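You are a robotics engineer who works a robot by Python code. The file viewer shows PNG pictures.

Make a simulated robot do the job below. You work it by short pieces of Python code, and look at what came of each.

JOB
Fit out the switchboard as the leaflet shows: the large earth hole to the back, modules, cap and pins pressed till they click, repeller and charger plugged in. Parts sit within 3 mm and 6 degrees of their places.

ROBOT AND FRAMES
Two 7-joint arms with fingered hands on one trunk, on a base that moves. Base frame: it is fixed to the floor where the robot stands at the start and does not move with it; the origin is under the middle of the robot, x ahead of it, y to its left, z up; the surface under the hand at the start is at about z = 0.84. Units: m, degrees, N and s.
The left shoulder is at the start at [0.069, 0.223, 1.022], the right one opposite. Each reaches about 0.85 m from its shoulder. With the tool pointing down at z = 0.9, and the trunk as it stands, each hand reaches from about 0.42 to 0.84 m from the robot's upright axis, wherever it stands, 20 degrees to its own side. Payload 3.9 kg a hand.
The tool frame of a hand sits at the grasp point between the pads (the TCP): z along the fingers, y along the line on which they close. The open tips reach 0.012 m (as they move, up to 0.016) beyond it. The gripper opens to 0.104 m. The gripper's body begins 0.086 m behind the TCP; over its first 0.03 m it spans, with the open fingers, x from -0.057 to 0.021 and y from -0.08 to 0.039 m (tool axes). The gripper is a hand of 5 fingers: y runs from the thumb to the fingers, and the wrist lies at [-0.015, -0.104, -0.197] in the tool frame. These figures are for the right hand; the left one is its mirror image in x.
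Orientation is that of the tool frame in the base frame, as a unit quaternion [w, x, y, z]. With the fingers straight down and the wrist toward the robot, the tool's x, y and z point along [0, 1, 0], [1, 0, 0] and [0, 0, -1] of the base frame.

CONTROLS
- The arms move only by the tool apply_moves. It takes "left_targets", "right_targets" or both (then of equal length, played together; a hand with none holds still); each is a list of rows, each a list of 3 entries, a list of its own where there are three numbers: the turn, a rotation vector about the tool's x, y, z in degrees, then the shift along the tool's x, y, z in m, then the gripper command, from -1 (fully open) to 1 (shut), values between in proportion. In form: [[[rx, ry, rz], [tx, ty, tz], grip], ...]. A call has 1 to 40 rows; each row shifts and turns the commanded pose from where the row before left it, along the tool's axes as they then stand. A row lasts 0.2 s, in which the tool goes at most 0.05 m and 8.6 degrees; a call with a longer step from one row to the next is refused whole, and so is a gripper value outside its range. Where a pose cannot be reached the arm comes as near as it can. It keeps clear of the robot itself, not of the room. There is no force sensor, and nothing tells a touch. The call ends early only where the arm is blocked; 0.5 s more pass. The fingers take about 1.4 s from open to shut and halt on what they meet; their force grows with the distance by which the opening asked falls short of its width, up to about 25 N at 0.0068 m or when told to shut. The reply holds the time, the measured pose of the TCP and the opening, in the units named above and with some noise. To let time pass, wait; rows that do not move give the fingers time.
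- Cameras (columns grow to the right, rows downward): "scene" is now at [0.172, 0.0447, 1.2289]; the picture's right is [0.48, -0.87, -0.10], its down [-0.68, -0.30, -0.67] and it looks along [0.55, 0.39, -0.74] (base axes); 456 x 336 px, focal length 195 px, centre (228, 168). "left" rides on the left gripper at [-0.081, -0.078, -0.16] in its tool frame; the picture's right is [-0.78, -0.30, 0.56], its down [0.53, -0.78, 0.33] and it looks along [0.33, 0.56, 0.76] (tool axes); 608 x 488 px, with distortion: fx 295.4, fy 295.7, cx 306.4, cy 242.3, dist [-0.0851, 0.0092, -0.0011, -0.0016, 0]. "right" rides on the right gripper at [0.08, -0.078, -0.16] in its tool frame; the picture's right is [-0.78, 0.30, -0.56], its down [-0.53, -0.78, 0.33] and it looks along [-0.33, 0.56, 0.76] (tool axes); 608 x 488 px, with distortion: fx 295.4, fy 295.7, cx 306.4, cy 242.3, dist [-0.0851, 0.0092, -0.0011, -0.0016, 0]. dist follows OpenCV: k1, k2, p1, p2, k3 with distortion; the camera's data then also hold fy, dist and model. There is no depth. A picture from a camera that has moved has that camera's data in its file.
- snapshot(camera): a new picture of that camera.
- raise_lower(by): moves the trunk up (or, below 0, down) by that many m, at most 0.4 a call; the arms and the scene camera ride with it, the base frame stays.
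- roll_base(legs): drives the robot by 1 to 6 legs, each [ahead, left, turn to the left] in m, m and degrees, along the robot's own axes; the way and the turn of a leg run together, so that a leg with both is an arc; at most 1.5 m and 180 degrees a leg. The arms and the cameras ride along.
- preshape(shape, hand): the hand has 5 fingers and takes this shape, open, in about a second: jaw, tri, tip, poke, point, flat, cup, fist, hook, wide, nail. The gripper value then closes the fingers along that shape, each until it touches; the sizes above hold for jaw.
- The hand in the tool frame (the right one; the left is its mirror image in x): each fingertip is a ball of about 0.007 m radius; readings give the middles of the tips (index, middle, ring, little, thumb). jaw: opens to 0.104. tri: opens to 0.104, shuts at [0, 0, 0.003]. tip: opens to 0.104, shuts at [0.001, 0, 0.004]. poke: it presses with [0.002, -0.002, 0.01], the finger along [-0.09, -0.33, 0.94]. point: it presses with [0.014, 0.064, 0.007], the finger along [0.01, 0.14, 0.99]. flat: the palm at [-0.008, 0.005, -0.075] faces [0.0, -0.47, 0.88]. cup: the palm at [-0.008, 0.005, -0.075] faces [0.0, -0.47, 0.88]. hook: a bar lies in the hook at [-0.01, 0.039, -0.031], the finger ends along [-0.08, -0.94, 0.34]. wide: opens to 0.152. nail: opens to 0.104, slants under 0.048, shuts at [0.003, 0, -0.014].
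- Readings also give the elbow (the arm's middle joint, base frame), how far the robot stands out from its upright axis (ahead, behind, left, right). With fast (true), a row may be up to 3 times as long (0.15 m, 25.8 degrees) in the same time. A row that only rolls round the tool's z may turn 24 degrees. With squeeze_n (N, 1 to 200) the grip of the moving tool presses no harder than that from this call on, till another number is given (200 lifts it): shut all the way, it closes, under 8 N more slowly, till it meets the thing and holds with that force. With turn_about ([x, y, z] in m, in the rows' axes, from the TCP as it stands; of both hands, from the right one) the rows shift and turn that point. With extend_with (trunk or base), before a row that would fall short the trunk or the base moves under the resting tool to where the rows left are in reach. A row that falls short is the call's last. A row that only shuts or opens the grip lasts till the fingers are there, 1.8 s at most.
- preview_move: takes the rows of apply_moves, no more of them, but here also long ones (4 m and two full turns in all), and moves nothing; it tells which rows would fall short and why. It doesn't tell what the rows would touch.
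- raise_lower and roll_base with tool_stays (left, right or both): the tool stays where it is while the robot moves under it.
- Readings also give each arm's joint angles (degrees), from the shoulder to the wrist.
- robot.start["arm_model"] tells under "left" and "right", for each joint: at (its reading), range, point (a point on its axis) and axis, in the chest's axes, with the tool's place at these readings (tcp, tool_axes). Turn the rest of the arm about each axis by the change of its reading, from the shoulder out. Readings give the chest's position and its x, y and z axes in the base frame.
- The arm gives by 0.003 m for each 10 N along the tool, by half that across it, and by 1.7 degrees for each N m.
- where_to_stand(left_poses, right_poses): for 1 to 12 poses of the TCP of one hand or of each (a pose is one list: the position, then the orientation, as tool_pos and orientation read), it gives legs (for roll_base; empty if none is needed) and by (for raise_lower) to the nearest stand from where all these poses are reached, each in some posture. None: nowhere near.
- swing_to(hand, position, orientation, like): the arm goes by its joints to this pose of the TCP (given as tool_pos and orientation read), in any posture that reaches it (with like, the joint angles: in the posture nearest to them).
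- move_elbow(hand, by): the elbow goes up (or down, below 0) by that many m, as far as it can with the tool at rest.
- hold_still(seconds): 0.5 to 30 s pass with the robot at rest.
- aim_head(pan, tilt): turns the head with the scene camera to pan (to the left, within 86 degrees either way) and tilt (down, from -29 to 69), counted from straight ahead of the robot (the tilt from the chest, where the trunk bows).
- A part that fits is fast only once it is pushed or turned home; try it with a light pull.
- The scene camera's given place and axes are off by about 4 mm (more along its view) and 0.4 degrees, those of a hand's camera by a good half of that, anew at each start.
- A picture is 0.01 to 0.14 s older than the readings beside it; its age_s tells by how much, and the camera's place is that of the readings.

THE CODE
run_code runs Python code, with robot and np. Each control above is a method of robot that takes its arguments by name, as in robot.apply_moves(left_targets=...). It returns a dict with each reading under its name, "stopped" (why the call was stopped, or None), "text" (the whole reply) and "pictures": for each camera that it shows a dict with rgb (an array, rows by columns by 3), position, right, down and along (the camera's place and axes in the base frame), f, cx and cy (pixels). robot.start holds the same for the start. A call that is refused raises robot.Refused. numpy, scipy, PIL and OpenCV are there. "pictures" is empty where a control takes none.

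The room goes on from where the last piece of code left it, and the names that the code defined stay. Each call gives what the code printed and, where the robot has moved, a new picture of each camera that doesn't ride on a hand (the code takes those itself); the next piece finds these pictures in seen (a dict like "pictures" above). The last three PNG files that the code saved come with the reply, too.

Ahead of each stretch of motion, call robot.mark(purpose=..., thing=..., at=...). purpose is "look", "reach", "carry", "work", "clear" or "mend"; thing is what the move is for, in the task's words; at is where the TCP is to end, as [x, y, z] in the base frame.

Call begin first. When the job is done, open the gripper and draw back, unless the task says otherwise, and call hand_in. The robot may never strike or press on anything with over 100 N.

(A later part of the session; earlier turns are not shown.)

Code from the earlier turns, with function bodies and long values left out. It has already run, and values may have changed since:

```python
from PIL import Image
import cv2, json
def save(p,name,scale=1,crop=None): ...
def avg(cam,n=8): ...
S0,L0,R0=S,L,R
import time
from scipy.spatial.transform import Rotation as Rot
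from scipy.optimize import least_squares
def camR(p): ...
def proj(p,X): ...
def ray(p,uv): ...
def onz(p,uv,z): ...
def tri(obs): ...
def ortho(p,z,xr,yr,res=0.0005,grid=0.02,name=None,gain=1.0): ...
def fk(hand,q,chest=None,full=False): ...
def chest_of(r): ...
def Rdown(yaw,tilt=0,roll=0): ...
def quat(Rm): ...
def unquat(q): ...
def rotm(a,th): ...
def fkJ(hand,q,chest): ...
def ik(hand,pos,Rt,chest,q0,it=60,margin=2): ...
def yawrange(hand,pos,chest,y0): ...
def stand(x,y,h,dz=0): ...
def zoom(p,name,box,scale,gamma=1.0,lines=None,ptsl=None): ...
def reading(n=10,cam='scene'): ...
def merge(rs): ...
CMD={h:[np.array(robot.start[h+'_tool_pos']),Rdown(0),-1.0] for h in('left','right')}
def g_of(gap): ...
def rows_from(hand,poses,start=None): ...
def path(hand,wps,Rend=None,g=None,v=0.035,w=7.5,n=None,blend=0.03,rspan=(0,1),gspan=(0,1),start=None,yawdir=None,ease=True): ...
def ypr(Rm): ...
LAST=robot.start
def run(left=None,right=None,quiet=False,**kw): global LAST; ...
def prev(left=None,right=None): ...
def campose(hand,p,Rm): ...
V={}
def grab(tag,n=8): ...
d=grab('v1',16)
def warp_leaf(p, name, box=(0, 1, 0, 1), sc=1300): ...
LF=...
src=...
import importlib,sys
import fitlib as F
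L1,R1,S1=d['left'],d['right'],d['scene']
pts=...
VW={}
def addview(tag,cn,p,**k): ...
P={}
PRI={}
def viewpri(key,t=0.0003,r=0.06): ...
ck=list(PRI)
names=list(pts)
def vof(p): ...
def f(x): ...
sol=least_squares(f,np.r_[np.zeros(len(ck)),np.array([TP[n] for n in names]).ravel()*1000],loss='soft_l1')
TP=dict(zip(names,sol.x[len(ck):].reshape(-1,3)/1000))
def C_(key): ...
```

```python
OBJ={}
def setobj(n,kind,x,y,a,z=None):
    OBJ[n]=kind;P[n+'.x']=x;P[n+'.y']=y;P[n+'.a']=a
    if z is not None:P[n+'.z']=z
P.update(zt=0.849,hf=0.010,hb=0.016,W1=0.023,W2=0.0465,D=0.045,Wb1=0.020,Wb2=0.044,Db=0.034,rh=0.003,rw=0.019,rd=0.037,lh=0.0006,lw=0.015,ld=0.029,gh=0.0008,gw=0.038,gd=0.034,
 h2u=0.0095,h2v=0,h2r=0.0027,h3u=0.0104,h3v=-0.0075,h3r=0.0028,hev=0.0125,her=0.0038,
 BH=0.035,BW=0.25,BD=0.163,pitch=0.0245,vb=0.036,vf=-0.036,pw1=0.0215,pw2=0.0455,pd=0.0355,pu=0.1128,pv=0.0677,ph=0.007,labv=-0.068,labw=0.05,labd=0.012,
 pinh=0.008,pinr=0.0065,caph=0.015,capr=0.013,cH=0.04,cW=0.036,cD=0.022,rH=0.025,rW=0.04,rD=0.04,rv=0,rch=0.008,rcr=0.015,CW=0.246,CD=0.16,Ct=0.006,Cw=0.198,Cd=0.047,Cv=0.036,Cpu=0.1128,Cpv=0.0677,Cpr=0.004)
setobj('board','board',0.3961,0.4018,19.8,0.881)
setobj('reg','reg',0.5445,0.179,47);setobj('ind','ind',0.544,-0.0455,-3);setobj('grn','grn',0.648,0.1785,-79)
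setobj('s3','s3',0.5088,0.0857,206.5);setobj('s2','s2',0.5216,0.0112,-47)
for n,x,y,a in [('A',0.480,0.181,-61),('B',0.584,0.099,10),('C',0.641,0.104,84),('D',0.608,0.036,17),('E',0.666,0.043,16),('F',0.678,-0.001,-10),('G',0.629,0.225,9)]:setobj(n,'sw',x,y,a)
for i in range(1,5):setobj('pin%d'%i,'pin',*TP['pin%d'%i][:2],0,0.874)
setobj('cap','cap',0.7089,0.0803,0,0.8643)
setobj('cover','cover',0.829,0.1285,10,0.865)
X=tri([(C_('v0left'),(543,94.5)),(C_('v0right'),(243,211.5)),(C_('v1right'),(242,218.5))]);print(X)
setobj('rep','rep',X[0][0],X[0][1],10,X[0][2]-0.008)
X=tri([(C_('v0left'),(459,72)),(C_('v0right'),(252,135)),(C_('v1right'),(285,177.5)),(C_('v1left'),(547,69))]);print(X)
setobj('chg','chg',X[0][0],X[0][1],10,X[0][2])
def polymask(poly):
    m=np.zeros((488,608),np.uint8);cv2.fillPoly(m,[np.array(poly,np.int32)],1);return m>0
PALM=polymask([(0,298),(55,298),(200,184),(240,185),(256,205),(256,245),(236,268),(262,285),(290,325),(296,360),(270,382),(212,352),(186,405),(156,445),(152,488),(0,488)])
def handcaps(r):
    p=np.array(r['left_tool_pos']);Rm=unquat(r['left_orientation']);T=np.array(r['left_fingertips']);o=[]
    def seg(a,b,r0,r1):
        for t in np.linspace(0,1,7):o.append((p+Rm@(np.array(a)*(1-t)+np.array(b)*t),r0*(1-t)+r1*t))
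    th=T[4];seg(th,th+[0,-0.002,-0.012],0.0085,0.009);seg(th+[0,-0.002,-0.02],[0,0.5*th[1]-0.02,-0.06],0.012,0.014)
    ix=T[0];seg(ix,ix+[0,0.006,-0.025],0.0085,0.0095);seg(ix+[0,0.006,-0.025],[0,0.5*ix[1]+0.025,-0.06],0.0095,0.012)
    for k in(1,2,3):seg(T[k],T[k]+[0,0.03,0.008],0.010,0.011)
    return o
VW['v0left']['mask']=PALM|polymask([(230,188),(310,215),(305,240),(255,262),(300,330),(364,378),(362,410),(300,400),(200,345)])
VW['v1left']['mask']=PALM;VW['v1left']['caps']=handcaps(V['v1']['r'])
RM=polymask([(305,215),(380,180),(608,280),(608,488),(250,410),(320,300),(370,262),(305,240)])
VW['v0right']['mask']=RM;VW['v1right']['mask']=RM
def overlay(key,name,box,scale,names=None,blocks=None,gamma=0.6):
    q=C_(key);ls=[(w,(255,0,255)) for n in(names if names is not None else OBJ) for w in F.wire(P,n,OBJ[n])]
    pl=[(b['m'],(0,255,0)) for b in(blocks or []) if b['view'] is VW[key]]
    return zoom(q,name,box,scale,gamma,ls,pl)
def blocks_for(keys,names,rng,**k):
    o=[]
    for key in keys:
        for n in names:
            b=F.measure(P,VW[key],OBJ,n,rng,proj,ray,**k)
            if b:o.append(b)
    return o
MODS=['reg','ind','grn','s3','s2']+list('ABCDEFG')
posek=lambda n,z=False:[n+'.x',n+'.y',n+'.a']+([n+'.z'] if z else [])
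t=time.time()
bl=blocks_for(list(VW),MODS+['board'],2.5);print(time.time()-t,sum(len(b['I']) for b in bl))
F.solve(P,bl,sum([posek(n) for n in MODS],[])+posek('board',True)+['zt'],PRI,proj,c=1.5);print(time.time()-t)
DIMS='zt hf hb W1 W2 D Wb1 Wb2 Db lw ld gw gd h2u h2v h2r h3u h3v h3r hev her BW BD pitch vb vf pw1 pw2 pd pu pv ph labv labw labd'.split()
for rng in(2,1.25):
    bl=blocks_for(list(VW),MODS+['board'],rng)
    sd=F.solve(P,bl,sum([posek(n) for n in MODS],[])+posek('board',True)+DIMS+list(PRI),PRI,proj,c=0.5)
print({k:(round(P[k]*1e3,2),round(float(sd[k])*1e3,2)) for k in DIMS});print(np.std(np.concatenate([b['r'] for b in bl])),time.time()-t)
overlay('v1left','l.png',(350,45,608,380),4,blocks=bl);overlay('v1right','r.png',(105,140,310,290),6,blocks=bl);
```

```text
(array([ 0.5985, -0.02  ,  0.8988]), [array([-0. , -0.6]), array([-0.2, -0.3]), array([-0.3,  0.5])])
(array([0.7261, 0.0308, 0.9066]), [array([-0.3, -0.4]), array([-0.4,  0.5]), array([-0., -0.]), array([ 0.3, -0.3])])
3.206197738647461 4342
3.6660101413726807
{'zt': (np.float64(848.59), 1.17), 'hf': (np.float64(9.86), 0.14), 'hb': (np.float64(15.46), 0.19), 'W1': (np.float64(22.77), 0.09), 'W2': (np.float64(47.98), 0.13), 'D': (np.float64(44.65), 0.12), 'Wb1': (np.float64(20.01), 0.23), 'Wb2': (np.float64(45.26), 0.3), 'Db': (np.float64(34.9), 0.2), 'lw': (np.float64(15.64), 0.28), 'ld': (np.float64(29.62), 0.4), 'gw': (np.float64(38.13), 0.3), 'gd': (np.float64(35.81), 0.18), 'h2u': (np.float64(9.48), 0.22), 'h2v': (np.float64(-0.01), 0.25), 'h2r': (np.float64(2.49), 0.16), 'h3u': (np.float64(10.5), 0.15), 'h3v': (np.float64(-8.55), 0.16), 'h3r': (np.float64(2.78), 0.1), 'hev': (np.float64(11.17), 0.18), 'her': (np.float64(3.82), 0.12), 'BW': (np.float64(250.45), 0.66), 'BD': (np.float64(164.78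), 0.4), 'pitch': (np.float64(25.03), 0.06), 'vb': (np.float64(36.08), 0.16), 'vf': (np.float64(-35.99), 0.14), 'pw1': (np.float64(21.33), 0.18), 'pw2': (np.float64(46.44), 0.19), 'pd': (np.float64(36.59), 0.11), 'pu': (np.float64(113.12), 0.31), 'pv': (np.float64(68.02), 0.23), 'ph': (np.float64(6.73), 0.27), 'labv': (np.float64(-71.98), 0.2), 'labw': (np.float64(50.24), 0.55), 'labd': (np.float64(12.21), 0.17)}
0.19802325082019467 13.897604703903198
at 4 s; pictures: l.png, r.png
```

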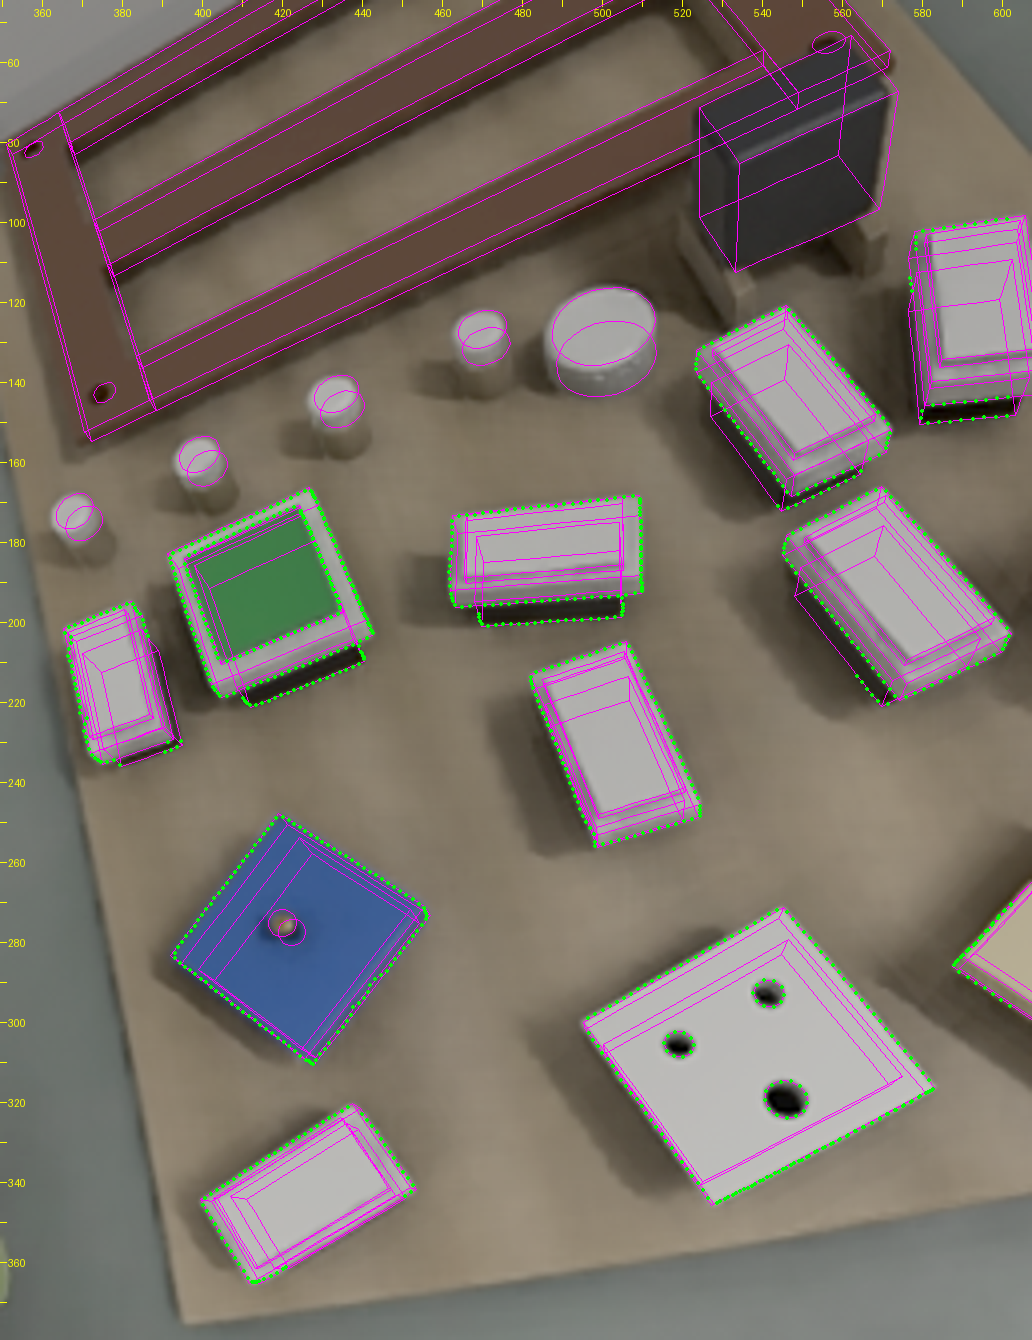

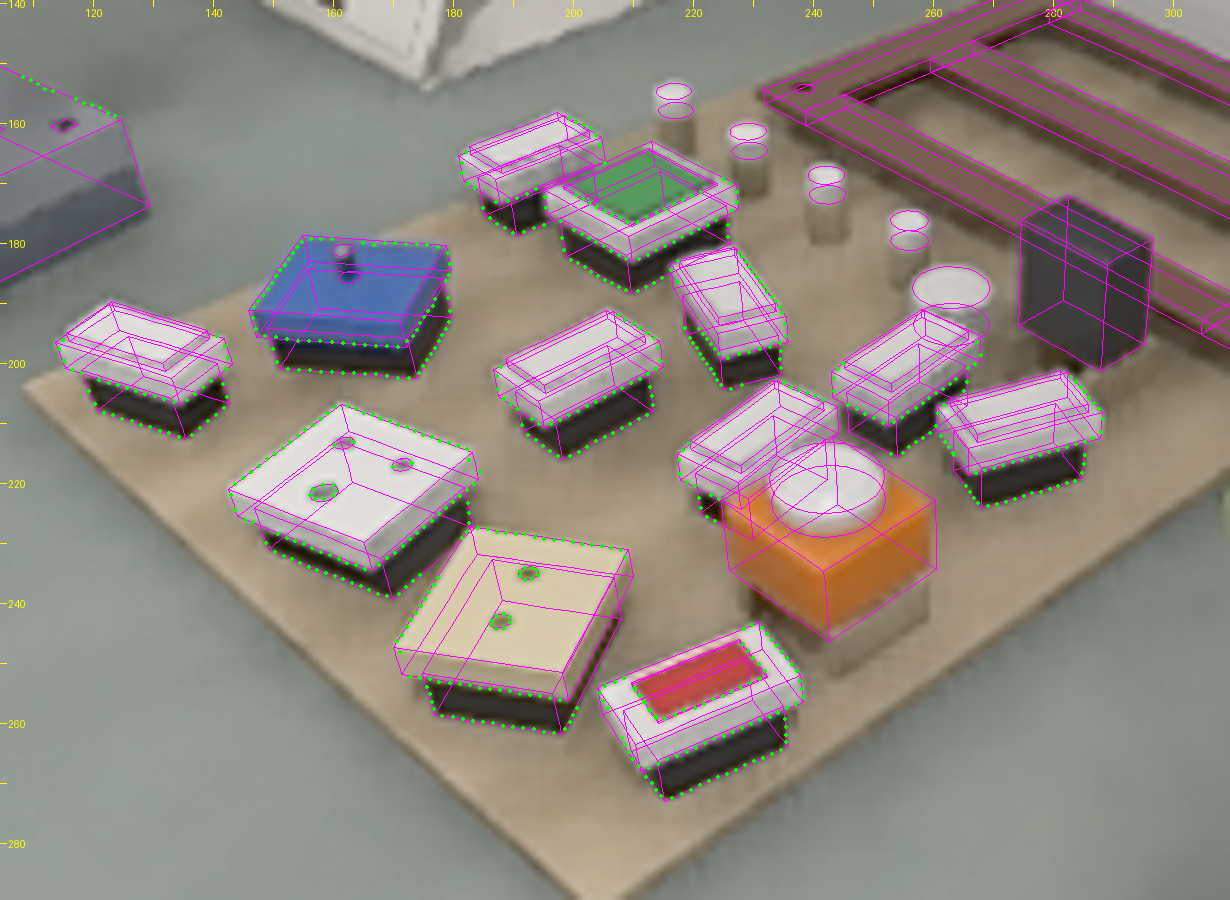

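```python
print({n:np.round([P[n+'.x'],P[n+'.y'],P[n+'.a']],4).tolist() for n in MODS+['board']},P['board.z'])
def boxdist(X,skip=()):
    best=(9,None)
    for n,k in OBJ.items():
        if n in skip:continue
        t0,Rm=F.frame(P,n,k);x=Rm.T@(X-t0)
        for ty,m,c,h,use in F.model(k,P):
            q=abs(x-c)-h
            if ty=='c':q=np.array([np.linalg.norm((x-c)[:2])-h[0],q[2]])
            dd=np.linalg.norm(np.maximum(q,0))+min(q.max(),0)
            if dd<best[0]:best=(dd,n)
    return round(best[0]*1e3-7,1),best[1]
def clear(n,yaw,gap,dz=0.004,off=(0,0)):
    t0,_=F.frame(P,n,OBJ[n]);Rm=Rdown(yaw);c=t0-[0,0,dz]+Rm[:,0]*off[0]+Rm[:,1]*off[1]
    return [boxdist(c+s*Rm[:,1]*(gap/2+0.007),skip=(n,)) for s in(1,-1)]
for n in MODS:print(n,'long',clear(n,P[n+'.a'],0.051),'cross',clear(n,P[n+'.a']-90,0.029 if OBJ[n] in('sw','ind') else 0.054))
c=np.array([P['reg.x'],P['reg.y'],0.912])
r=run(path('left',[c+[0,0,0.03],c],Rdown(P['reg.a']),g=g_of(0.056),rspan=(0,0.9),gspan=(0,0.5)))
print(r['left_fingertips'])
d=grab('v2');zoom(d['left'],'l.png',(220,170,480,430),4,0.6);zoom(d['right'],'r.png',(80,80,260,240),6,0.7);save(d['left'],'l2.png',2)
```

```text
{'reg': [0.5445, 0.1806, 48.4083], 'ind': [0.5443, -0.0438, -3.9123], 'grn': [0.6475, 0.1802, -77.5952], 's3': [0.5073, 0.0855, 206.5151], 's2': [0.521, 0.0114, -47.6608], 'A': [0.4795, 0.1829, -59.7017], 'B': [0.5839, 0.1007, 10.1168], 'C': [0.6396, 0.1071, 80.3509], 'D': [0.6096, 0.0371, 18.9469], 'E': [0.6672, 0.0449, 15.7246], 'F': [0.6788, 0.0017, -10.8313], 'G': [0.6289, 0.2271, 9.4933], 'board': [0.395, 0.4037, 19.9452]} 0.8798896769349507
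reg long [(np.float64(36.3), 'G'), (np.float64(18.9), 'A')] cross [(np.float64(40.5), 'B'), (np.float64(26.0), 'A')]
ind long [(np.float64(-0.8), 'rep'), (np.float64(14.3), 's2')] cross [(np.float64(38.2), 'rep'), (np.float64(12.2), 's2')]
grn long [(np.float64(13.9), 'C'), (np.float64(-1.6), 'G')] cross [(np.float64(30.9), 'reg'), (np.float64(5.9), 'pin2')]
s3 long [(np.float64(43.6), 's2'), (np.float64(17.6), 'B')] cross [(np.float64(36.4), 'A'), (np.float64(4.2), 's2')]
s2 long [(np.float64(12.6), 'ind'), (np.float64(11.7), 's3')] cross [(np.float64(26.1), 'ind'), (np.float64(32.2), 'D')]
A long [(np.float64(22.2), 'reg'), (np.float64(50.8), 'reg')] cross [(np.float64(44.4), 'reg'), (np.float64(12.5), 'reg')]
B long [(np.float64(4.8), 'C'), (np.float64(14.9), 's3')] cross [(np.float64(28.8), 'D'), (np.float64(34.6), 'reg')]
C long [(np.float64(10.2), 'grn'), (np.float64(14.2), 'D')] cross [(np.float64(33.8), 'cap'), (np.float64(6.4), 'B')]
D long [(np.float64(-4.2), 'E'), (np.float64(22.3), 'rep')] cross [(np.float64(6.8), 'rep'), (np.float64(27.5), 'B')]
E long [(np.float64(8.4), 'chg'), (np.float64(-4.8), 'D')] cross [(np.float64(2.7), 'F'), (np.float64(15.7), 'C')]
F long [(np.float64(10.4), 'chg'), (np.float64(13.2), 'E')] cross [(np.float64(45.6), 'E'), (np.float64(7.1), 'E')]
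G long [(np.float64(17.3), 'pin1'), (np.float64(26.5), 'grn')] cross [(np.float64(-1.1), 'grn'), (np.float64(41.9), 'grn')]
left t 5.8 pos [0.543, 0.1808, 0.9114] err mm [-1.5  0.2 -0.6] ypr [48.53  0.07 -0.15] gap 0.0548 q [125.9, 33.4, -104.7, 105.0, 75.9, -100.6, 115.2]
[[-0.0008, 0.0343, 0.0045], [0.0096, -0.0037, -0.0469], [0.0252, -0.007, -0.0549], [0.0349, -0.0081, -0.0624], [-0.0001, -0.0358, 0.0033]]
at 6 s; pictures: scene, l.png, r.png, l2.png
```

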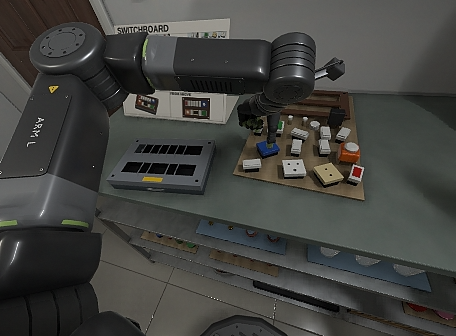

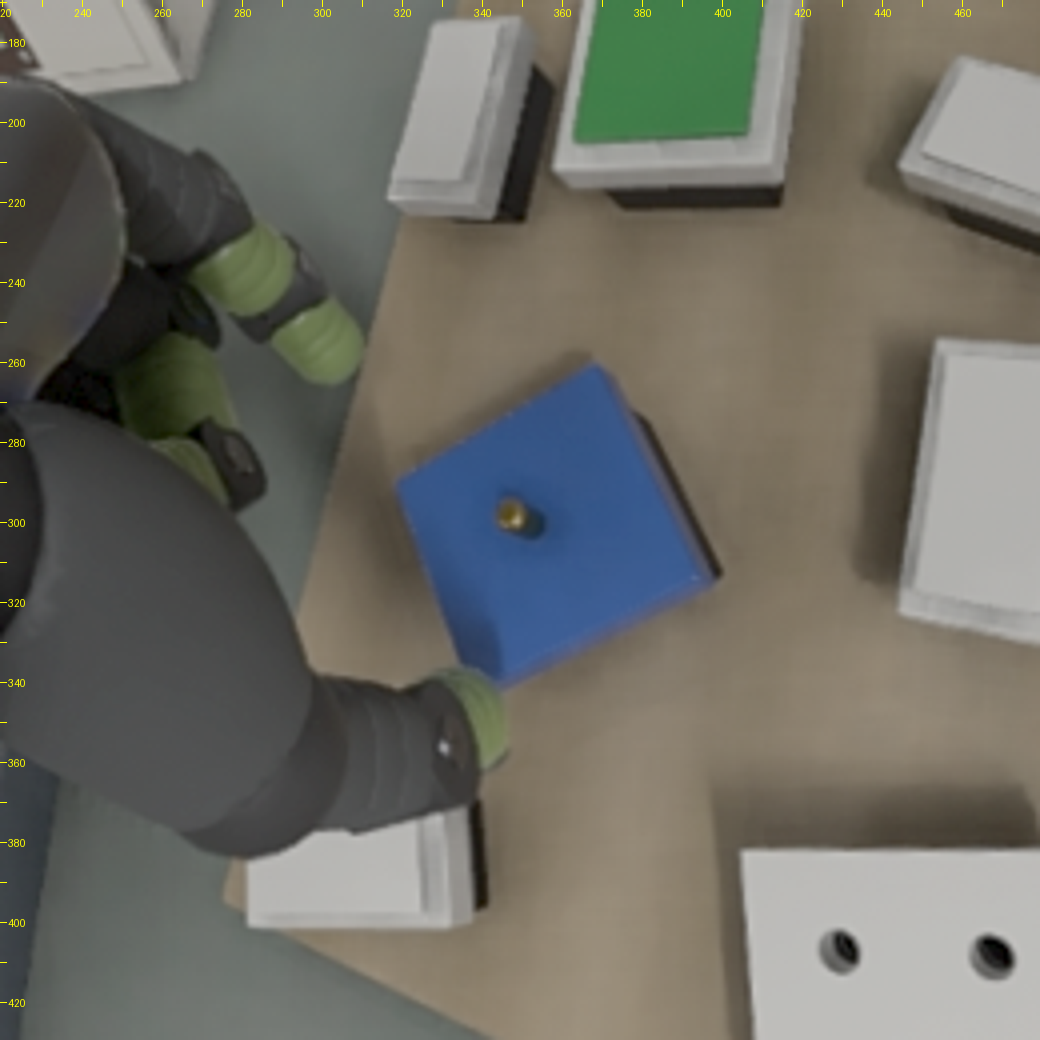

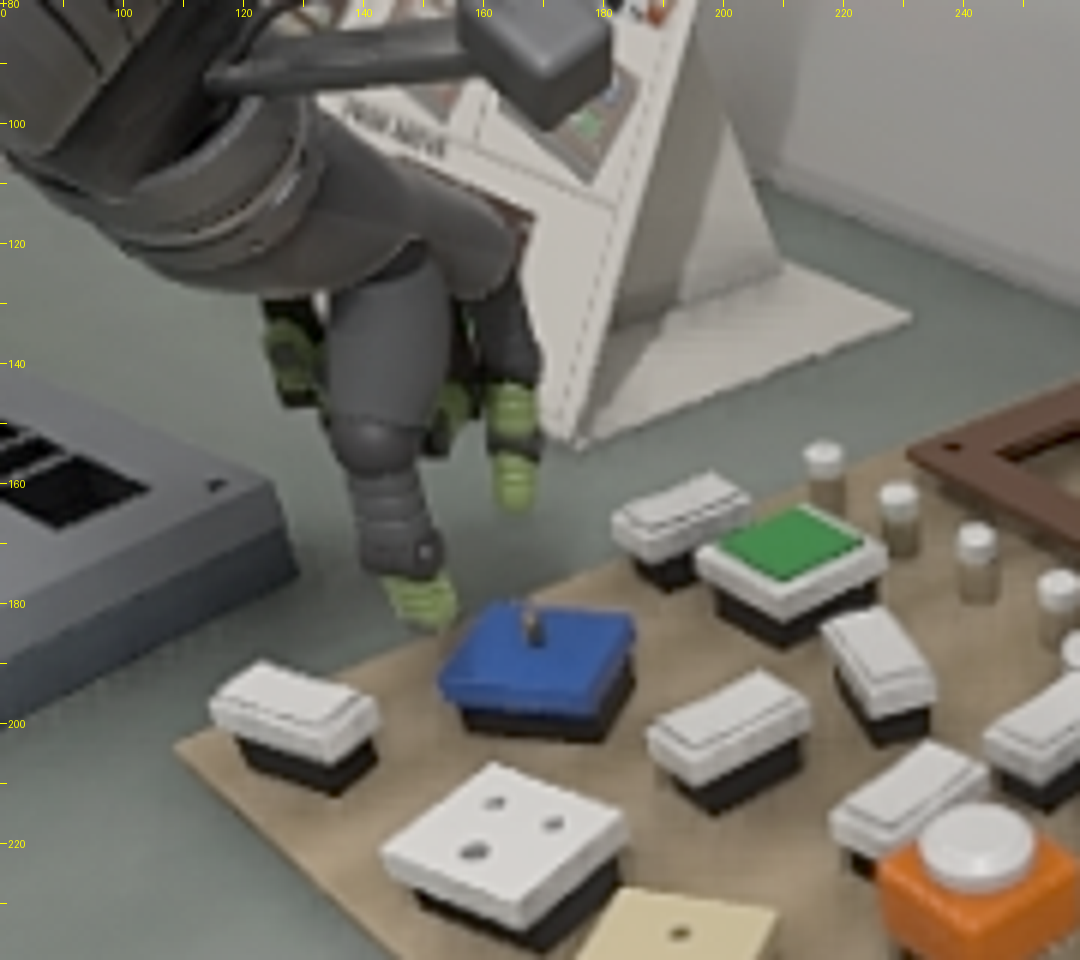

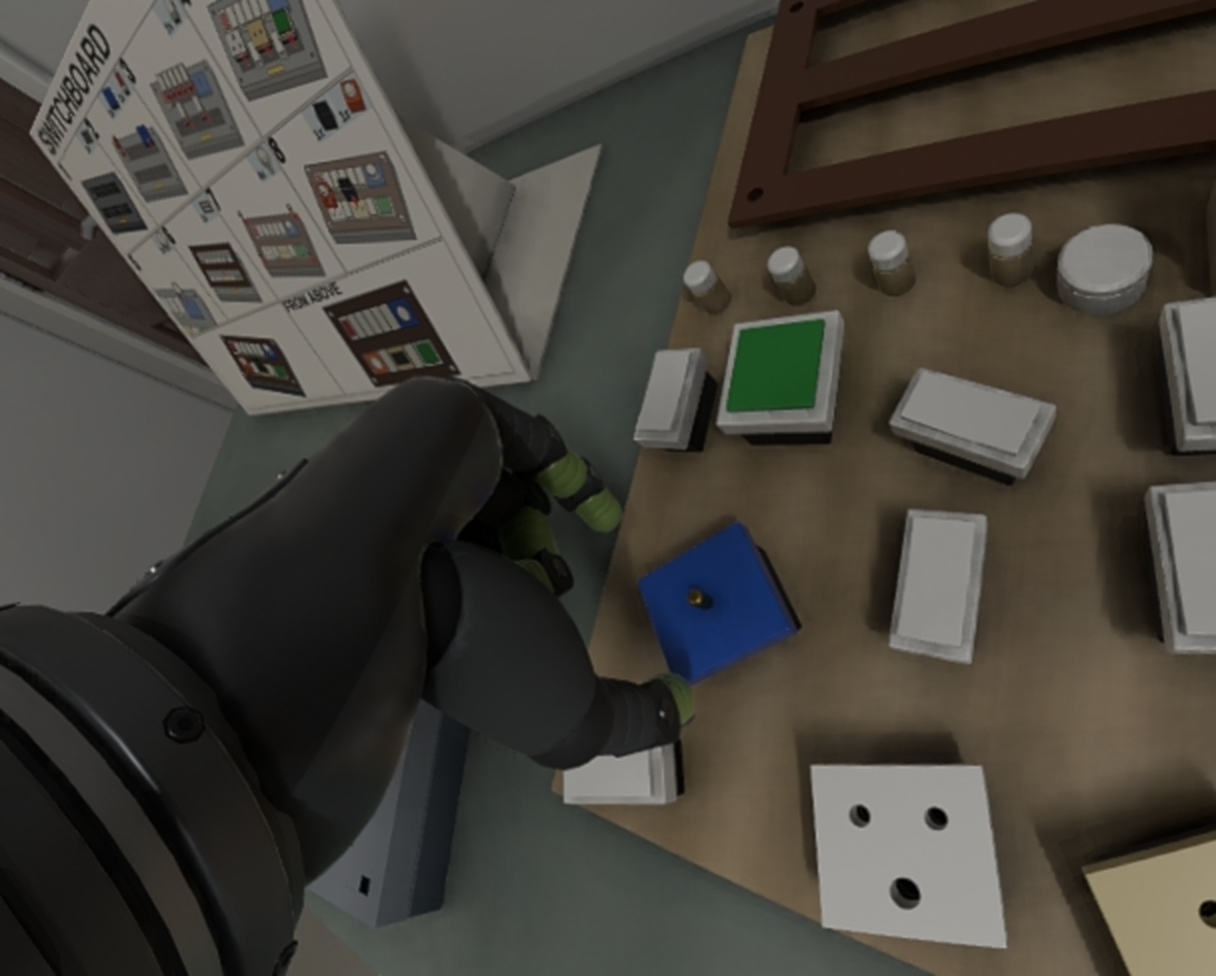

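```python
def addleft(tag):
    v=addview(tag,'left',V[tag]['left'],mask=PALM,caps=handcaps(V[tag]['r']));return viewpri(tag+'left')
def fitview(key,names,rngs=(4,2,1.25)):
    ks=[key+'.%s%d'%(a,i) for a in 'tr' for i in range(3)]
    for rng in rngs:
        bl=blocks_for([key],names,rng);F.solve(P,bl,ks,PRI,proj,c=max(0.5,rng/2))
    return bl
addleft('v2');fitview('v2left',MODS+['board'])
SMALL=['pin1','pin2','pin3','pin4','cap','rep','chg','cover']
DIM2='pinh pinr caph capr cH cW cD rH rW rD rv rch rcr CW CD Ct Cw Cd Cv Cpu Cpv Cpr'.split()
P.update(Cw=0.201,Cd=0.047,CW=0.25,CD=0.165,Ct=0.004)
for rng in(2,1.25):
    bl=blocks_for(list(VW),MODS+['board']+SMALL,rng)
    sd=F.solve(P,bl,sum([posek(n) for n in MODS],[])+sum([posek(n,True) for n in SMALL+['board']],[])+DIMS+DIM2+list(PRI),PRI,proj,c=0.5)
BL_STATIC=bl
print({k:(round(float(P[k])*1e3,2),round(float(sd[k])*1e3,2)) for k in DIMS+DIM2});print(np.std(np.concatenate([b['r'] for b in bl])))
def campar(key):return np.round([P.get(key+'.t%d'%i,0)*1e3 for i in range(3)],2),np.round([P.get(key+'.r%d'%i,0) for i in range(3)],3)
for k in ['left','right']+list(VW):print(k,*campar(k))
print({n:np.round(np.r_[F.frame(P,n,OBJ[n])[0],P[n+'.a']],4).tolist() for n in OBJ})
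def tips_world(r):return np.array(r['left_tool_pos'])+np.array(r['left_fingertips'])@unquat(r['left_orientation']).T
def circ(q,c,rad):
    v=c-q['position'];v/=np.linalg.norm(v);a=np.cross(v,[0,0,1]);a/=np.linalg.norm(a);b=np.cross(v,a);th=np.linspace(0,2*np.pi,30)[:,None];return c+rad*(np.cos(th)*a+np.sin(th)*b)
T=tips_world(V['v2']['r']);q=C_('v2left');zoom(q,'l.png',(260,220,400,380),7,0.6,[(circ(q,t,0.007),(255,0,0)) for t in T])
q=C_('v1right');q['rgb']=V['v2']['right']['rgb'];zoom(q,'r.png',(125,135,195,205),14,0.7,[(circ(q,t,0.007),(255,0,0)) for t in T])
warp_leaf(C_('v2left'),'lf.png')
```

```text
{'zt': (848.36, 0.95), 'hf': (10.0, 0.11), 'hb': (15.41, 0.16), 'W1': (22.72, 0.06), 'W2': (47.94, 0.09), 'D': (44.54, 0.08), 'Wb1': (20.0, 0.16), 'Wb2': (45.42, 0.23), 'Db': (34.9, 0.15), 'lw': (15.67, 0.28), 'ld': (29.67, 0.4), 'gw': (38.28, 0.19), 'gd': (35.9, 0.14), 'h2u': (9.59, 0.17), 'h2v': (-0.08, 0.18), 'h2r': (2.56, 0.13), 'h3u': (10.52, 0.08), 'h3v': (-8.64, 0.09), 'h3r': (2.91, 0.06), 'hev': (11.09, 0.1), 'her': (3.92, 0.07), 'BW': (250.57, 0.54), 'BD': (164.9, 0.33), 'pitch': (25.04, 0.05), 'vb': (36.11, 0.15), 'vf': (-36.01, 0.13), 'pw1': (21.33, 0.18), 'pw2': (46.46, 0.18), 'pd': (36.62, 0.1), 'pu': (113.17, 0.25), 'pv': (68.04, 0.2), 'ph': (6.77, 0.24), 'labv': (-72.02, 0.17), 'labw': (50.27, 0.54), 'labd': (12.22, 0.17), 'pinh': (7.44, 0.28), 'pinr': (6.73, 0.07), 'caph': (13.86, 0.59), 'capr': (13.82, 0.09), 'cH': (40.06, 0.57), 'cW': (36.24, 0.33), 'cD': (21.76, 0.49), 'rH': (26.12, 0.61), 'rW': (37.59, 0.4), 'rD': (38.29, 0.45), 'rv': (0.33, 0.34), 'rch': (5.86, 0.81), 'rcr': (14.63, 0.18), 'CW': (249.95, 0.46), 'CD': (165.31, 0.75), 'Ct': (0.5, 10.0), 'Cw': (199.75, 0.53), 'Cd': (47.59, 0.61), 'Cv': (35.99, 0.1), 'Cpu': (113.08, 0.29), 'Cpv': (68.14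, 0.31), 'Cpr': (3.8, 0.17)}
0.23683179823574976
left [ 0.59 -0.3  -0.35] [ 0.171 -0.137 -0.077]
right [-0.55  1.81 -3.9 ] [-0.015  0.075  0.334]
v0left [0.06 0.03 0.09] [ 0.057 -0.011 -0.018]
v0right [-0.07  0.02 -0.07] [-0.024  0.063  0.005]
v1left [-0.06 -0.06 -0.03] [-0.025  0.041  0.079]
v1right [0.06 0.01 0.01] [ 0.023 -0.06   0.008]
v2left [ 0.01  0.03 -0.07] [-0.024 -0.036 -0.064]
{'board': [0.3945, 0.4041, 0.8796, 19.9768], 'reg': [0.5442, 0.1808, 0.8738, 48.4215], 'ind': [0.5442, -0.0436, 0.8738, -3.8556], 'grn': [0.6473, 0.1806, 0.8738, -77.532], 's3': [0.507, 0.0857, 0.8738, 206.5632], 's2': [0.521, 0.0116, 0.8738, -47.5019], 'A': [0.4791, 0.183, 0.8738, -59.6232], 'B': [0.5838, 0.101, 0.8738, 10.275], 'C': [0.6395, 0.1074, 0.8738, 80.4558], 'D': [0.6095, 0.0373, 0.8738, 18.9894], 'E': [0.667, 0.0451, 0.8738, 15.7994], 'F': [0.6787, 0.002, 0.8738, -10.8096], 'G': [0.6286, 0.2274, 0.8738, 9.4278], 'pin1': [0.6915, 0.2394, 0.8726, 0.0696], 'pin2': [0.6987, 0.1969, 0.8726, 0.0835], 'pin3': [0.7057, 0.1543, 0.873, -0.0742], 'pin4': [0.7129, 0.112, 0.873, -0.0173], 'cap': [0.7094, 0.0815, 0.8627, 0.0829], 'cover': [0.8288, 0.1305, 0.8646, 9.6764], 'rep': [0.5982, -0.019, 0.8913, 9.6774], 'chg': [0.7271, 0.0323, 0.9054, 9.8148]}
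at 6 s; pictures: l.png, r.png, lf.png
```

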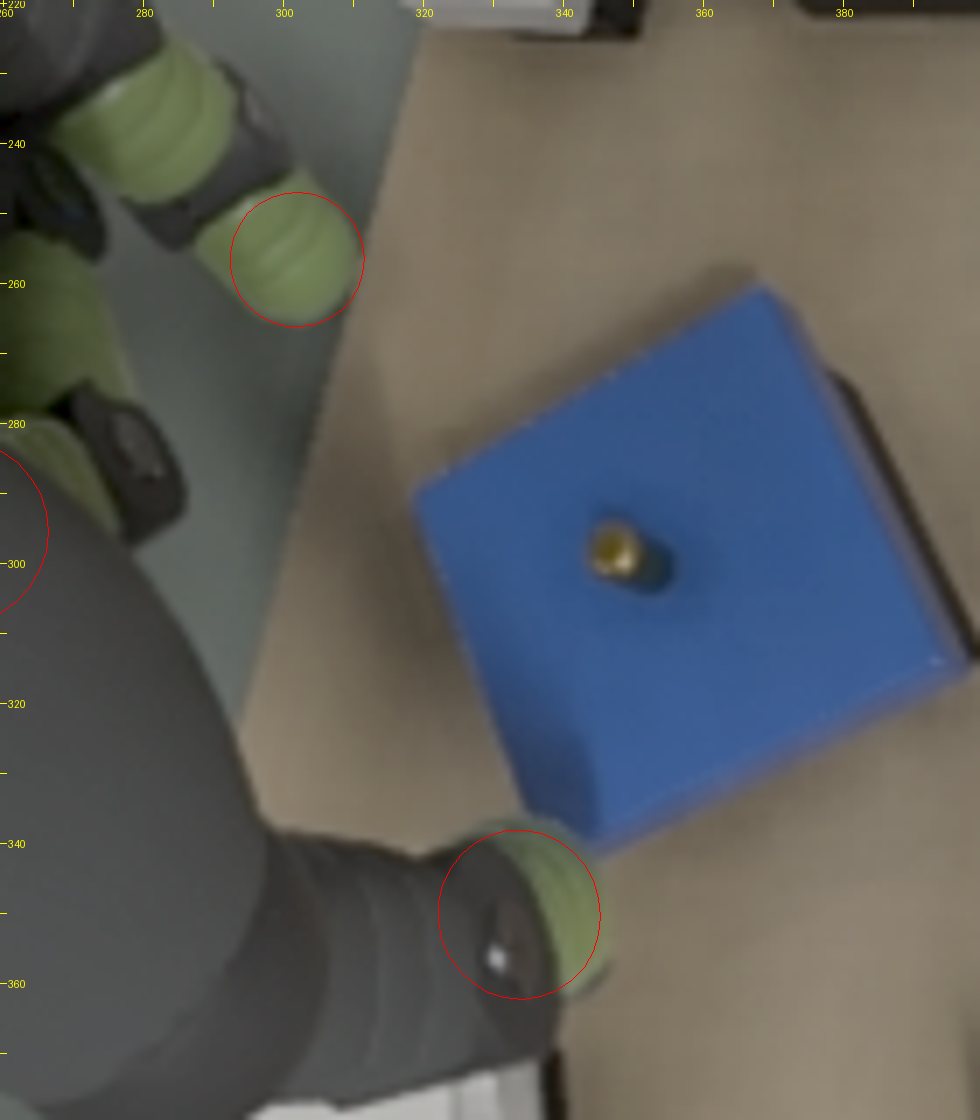

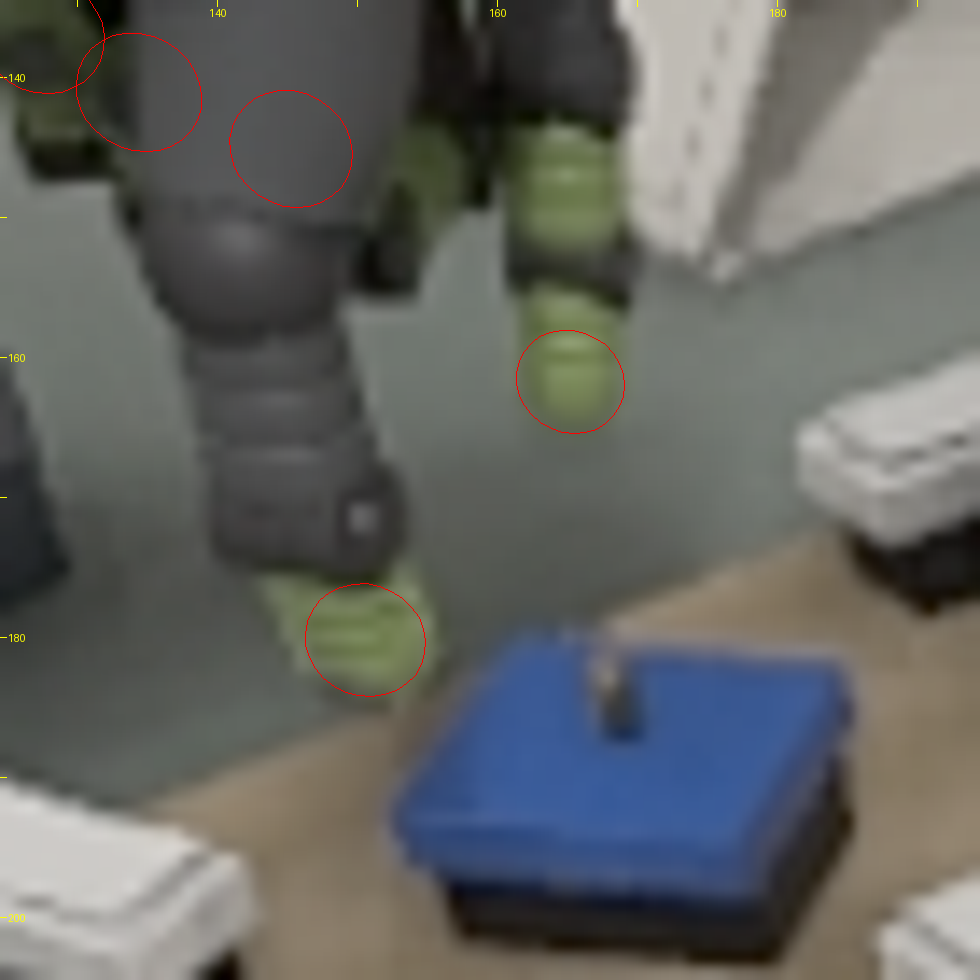

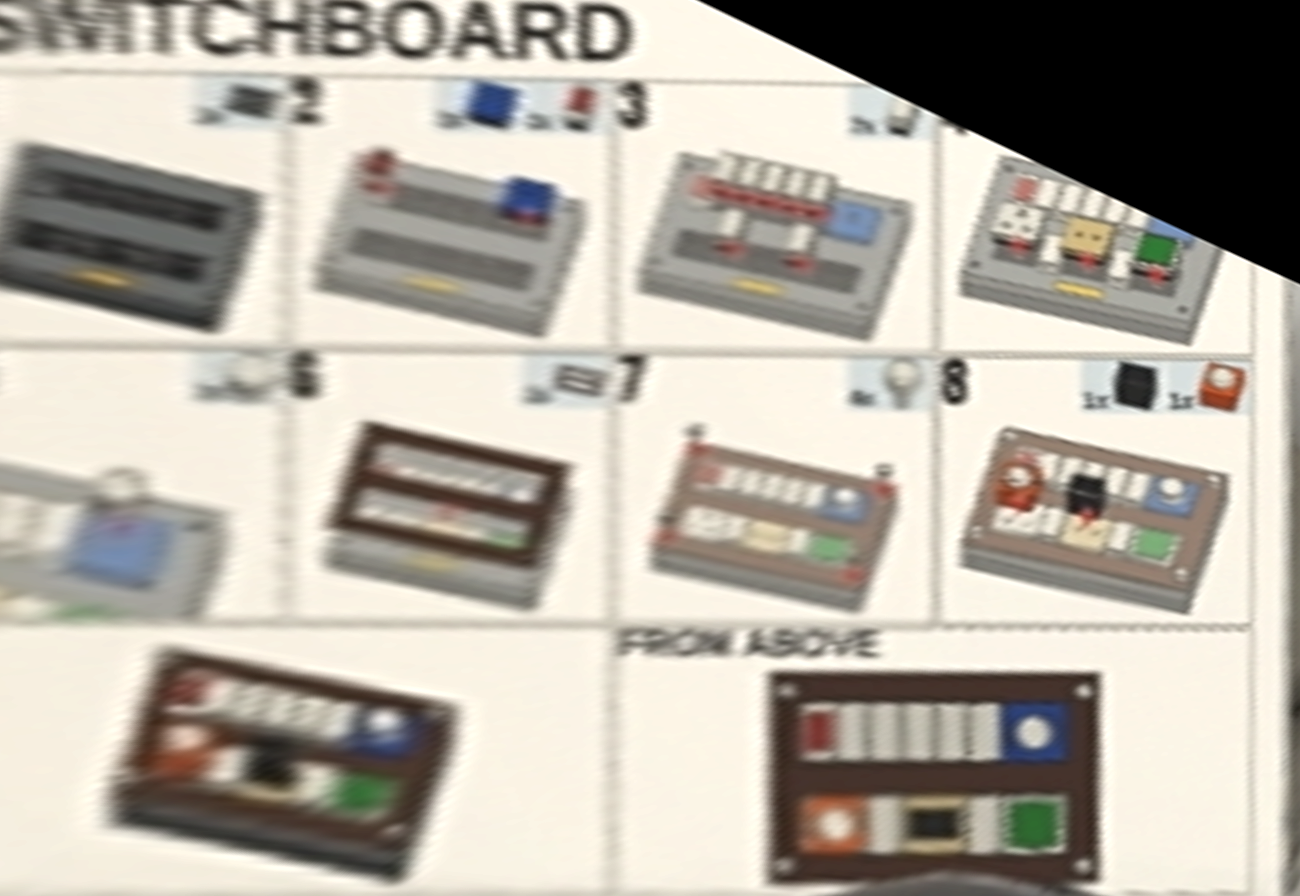

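```python
P['Ct']=0.004
a=V['v1']['right']['rgb'].astype(float);b=V['v2']['right']['rgb'].astype(float)
zoom({'rgb':np.clip(128+(b-a),0,255).astype(np.uint8)},'r.png',(0,120,370,300),3)
overlay('v2left','l.png',(220,100,608,480),3)
print(V['v1']['right']['position'],V['v2']['right']['position'])
```

```text
[ 0.4142 -0.3413  1.1971] [ 0.4141 -0.3416  1.1969]
at 6 s; pictures: r.png, l.png
```

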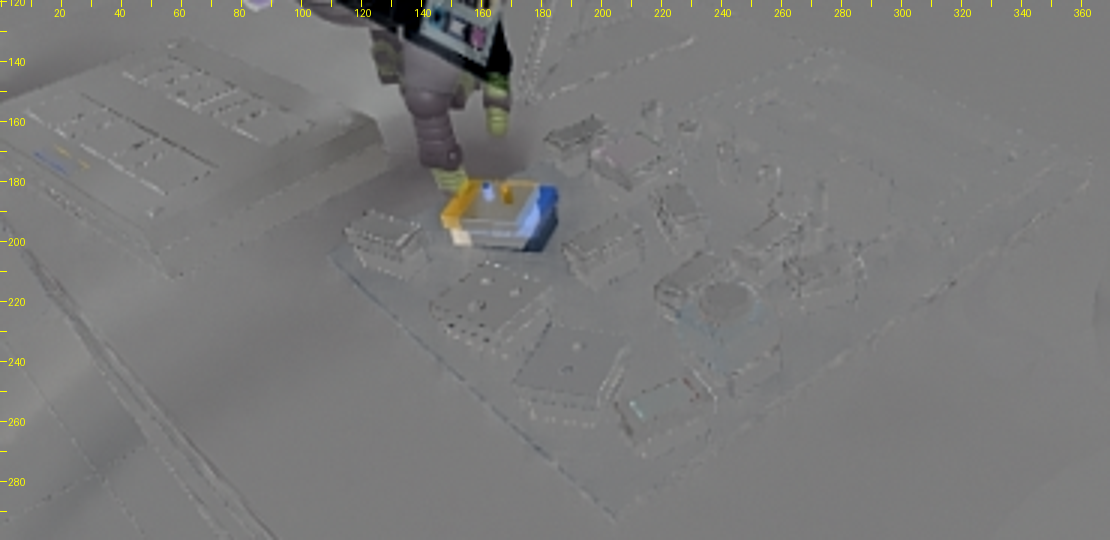

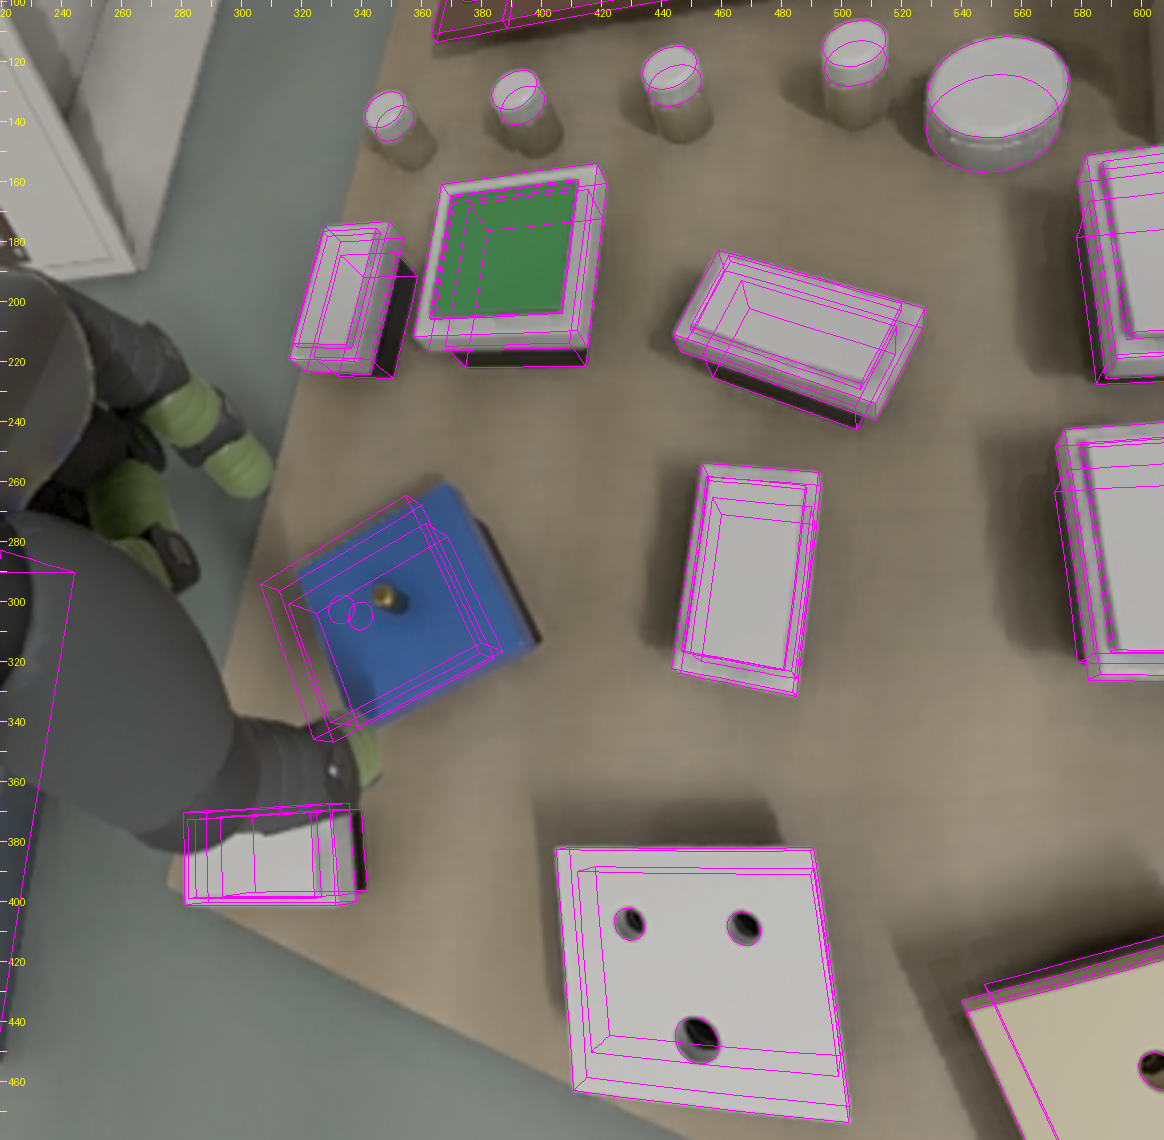

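```python
from scipy.ndimage import gaussian_filter,map_coordinates
def search(name,key,rad=0.025,da=12,step=0.001):
    v=VW[key];q=C_(key);kind=OBJ[name];t0,Rm=F.frame(P,name,kind);pr=F.model(kind,P);o=q['position']
    I,U,T=F.samples(pr,Rm.T@(o-t0),0.002);X=F.pts_of(P,name,kind,I,U);uv=proj(q,X);tn=proj(q,X+1e-4*T@Rm.T)-uv;n=np.c_[-tn[:,1],tn[:,0]];n/=np.linalg.norm(n,axis=1,keepdims=True)+1e-12
    sc=[(t0,Rm,pr)];dist=np.linalg.norm(X-o,axis=1);ok=F.cast(o,(X-o)/dist[:,None],sc)[0]>dist-3e-4
    ok&=F.cast(o,ray(q,uv+.2*n),sc)[1]!=F.cast(o,ray(q,uv-.2*n),sc)[1];X,n=X[ok]-t0,n[ok]
    im=np.sqrt(v['p']['rgb'].astype(float));gx=gaussian_filter(im,(1,1,0),order=(0,1,0));gy=gaussian_filter(im,(1,1,0),order=(1,0,0))
    g=np.arange(-rad,rad+1e-6,step);G=np.array([[a,b,0] for a in g for b in g]);best=(-1,)
    for a in np.arange(-da,da+.1,3):
        uv=proj(q,t0+G[:,None]+(X@Rot.from_euler('z',a,degrees=True).as_matrix().T)[None]);ii=np.clip(np.round(uv).astype(int),0,[607,487])
        s=np.minimum(np.linalg.norm(gx[ii[...,1],ii[...,0]]*n[:,0,None]+gy[ii[...,1],ii[...,0]]*n[:,1,None],axis=-1),1.0).mean(1)
        j=s.argmax()
        if s[j]>best[0]:best=(s[j],G[j],a)
    P[name+'.x']+=best[1][0];P[name+'.y']+=best[1][1];P[name+'.a']+=best[2];return best
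def fitobj(name,keys,free,rngs=(3,1.5,1.25),pri=None):
    for rng in rngs:
        bl=blocks_for(keys,[name],rng);sd=F.solve(P,bl,[name+'.'+f for f in free],pri or {},proj,c=max(0.5,rng/2))
    r=np.concatenate([b['r'] for b in bl]);return bl,{k.split('.')[1]:round(float(v)*(1 if F.isang(k) else 1e3),2) for k,v in sd.items()},len(r),round(float(np.sqrt(np.mean(r**2))),2)
def pose(n):return np.round(np.r_[F.frame(P,n,OBJ[n])[0],P[n+'.a'],P.get(n+'.ru',0),P.get(n+'.rv',0)],4)
def addright(tag):
    addview(tag,'right',V[tag]['right'],mask=RM,caps=handcaps(V[tag]['r']));return viewpri(tag+'right')
old=pose('reg');OBJ['reg0']='reg'
for k in 'xya':P['reg0.'+k]=P['reg.'+k]
for b in BL_STATIC:
    if b['name']=='reg':b['name']='reg0';b.pop('used',None)
BL_STATIC=[b for b in BL_STATIC if not(b['name']=='reg0' and b['view']['tag']=='v2')];del OBJ['reg0']
print(search('reg','v2left'));addright('v2');fitview('v2right',[m for m in MODS if m!='reg']+['board'],(1.5,1.25))
o=fitobj('reg',['v2left','v2right'],'xya');print(o[1:],old,pose('reg'))
print(clear('reg',P['reg.a'],0.055))
overlay('v2left','l.png',(290,240,420,360),8,['reg'],o[0]);
```

```text
(np.float64(0.9109824874707476), array([ 0.007, -0.009,  0.   ]), np.float64(0.0))
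({'x': 0.08, 'y': 0.09, 'a': 0.26}, 254, 0.38) [ 0.5442  0.1808  0.8738 48.4215  0.      0.    ] [ 0.5509  0.1718  0.8738 47.7665  0.      0.    ]
[(np.float64(30.7), 'G'), (np.float64(24.3), 's3')]
at 6 s; pictures: l.png
```

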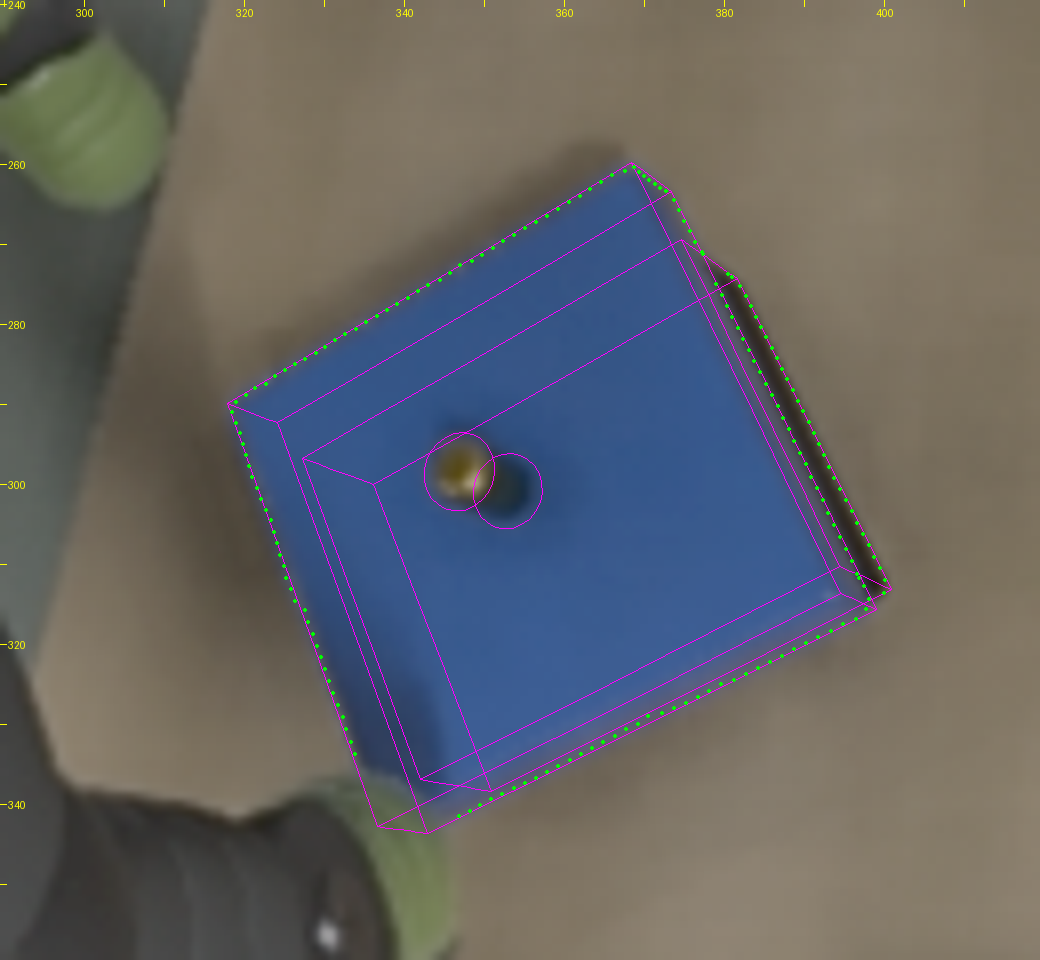

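```python
def meas():return np.array(LAST['left_tool_pos']),unquat(LAST['left_orientation'])
def bias():return meas()[0]-CMD['left'][0]
c=F.frame(P,'reg','reg')[0];Rg=Rdown(P['reg.a']);tg=c+[0,0,0.0005]+Rg[:,1]*0.0007
robot.mark(purpose='reach',thing='regulator module',at=tg.tolist())
b=bias();r=run(path('left',[tg-b+[0,0,0.022],tg-b],Rg,v=0.014,blend=0.012,rspan=(0,0.5)));print(tg,r['left_fingertips'])
d=grab('v3');addleft('v3');addright('v3');oth=[m for m in MODS if m!='reg']+['board']+SMALL
fitview('v3left',oth,(2,1.25));fitview('v3right',oth,(2,1.25));print(campar('v3left'))
o=fitobj('reg',['v3left','v3right'],'xya');print(o[1:],pose('reg'))
t0,Rm=F.frame(P,'reg','reg');print((tips_world(r)[[0,4]]-t0)@Rm)
overlay('v3left','l.png',(260,230,400,370),7,['reg'],o[0]);zoom(d['right'],'r.png',(125,145,205,215),12,0.7);
```

```text
left t 7.1 pos [0.5516, 0.172, 0.8746] err mm [-1.2 -0.1 -0.3] ypr [48.06  0.15  0.07] gap 0.0549 q [121.6, 31.6, -106.0, 103.9, 72.3, -98.1, 117.0]
[0.5513 0.1723 0.8743] [[-0.0008, 0.0343, 0.0045], [0.0096, -0.0037, -0.0469], [0.0252, -0.007, -0.0549], [0.0349, -0.0081, -0.0624], [-0.0001, -0.0358, 0.0033]]
(array([ 0.19,  0.25, -0.35]), array([-0.049, -0.006, -0.024]))
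({'x': 0.32, 'y': 0.44, 'a': 1.57}, 45, 0.67) [ 0.5502  0.1723  0.8738 42.243   0.      0.    ]
[[-0.0015  0.035  -0.0038]
 [ 0.0049 -0.0348 -0.0024]]
at 7 s; pictures: scene, l.png, r.png
```

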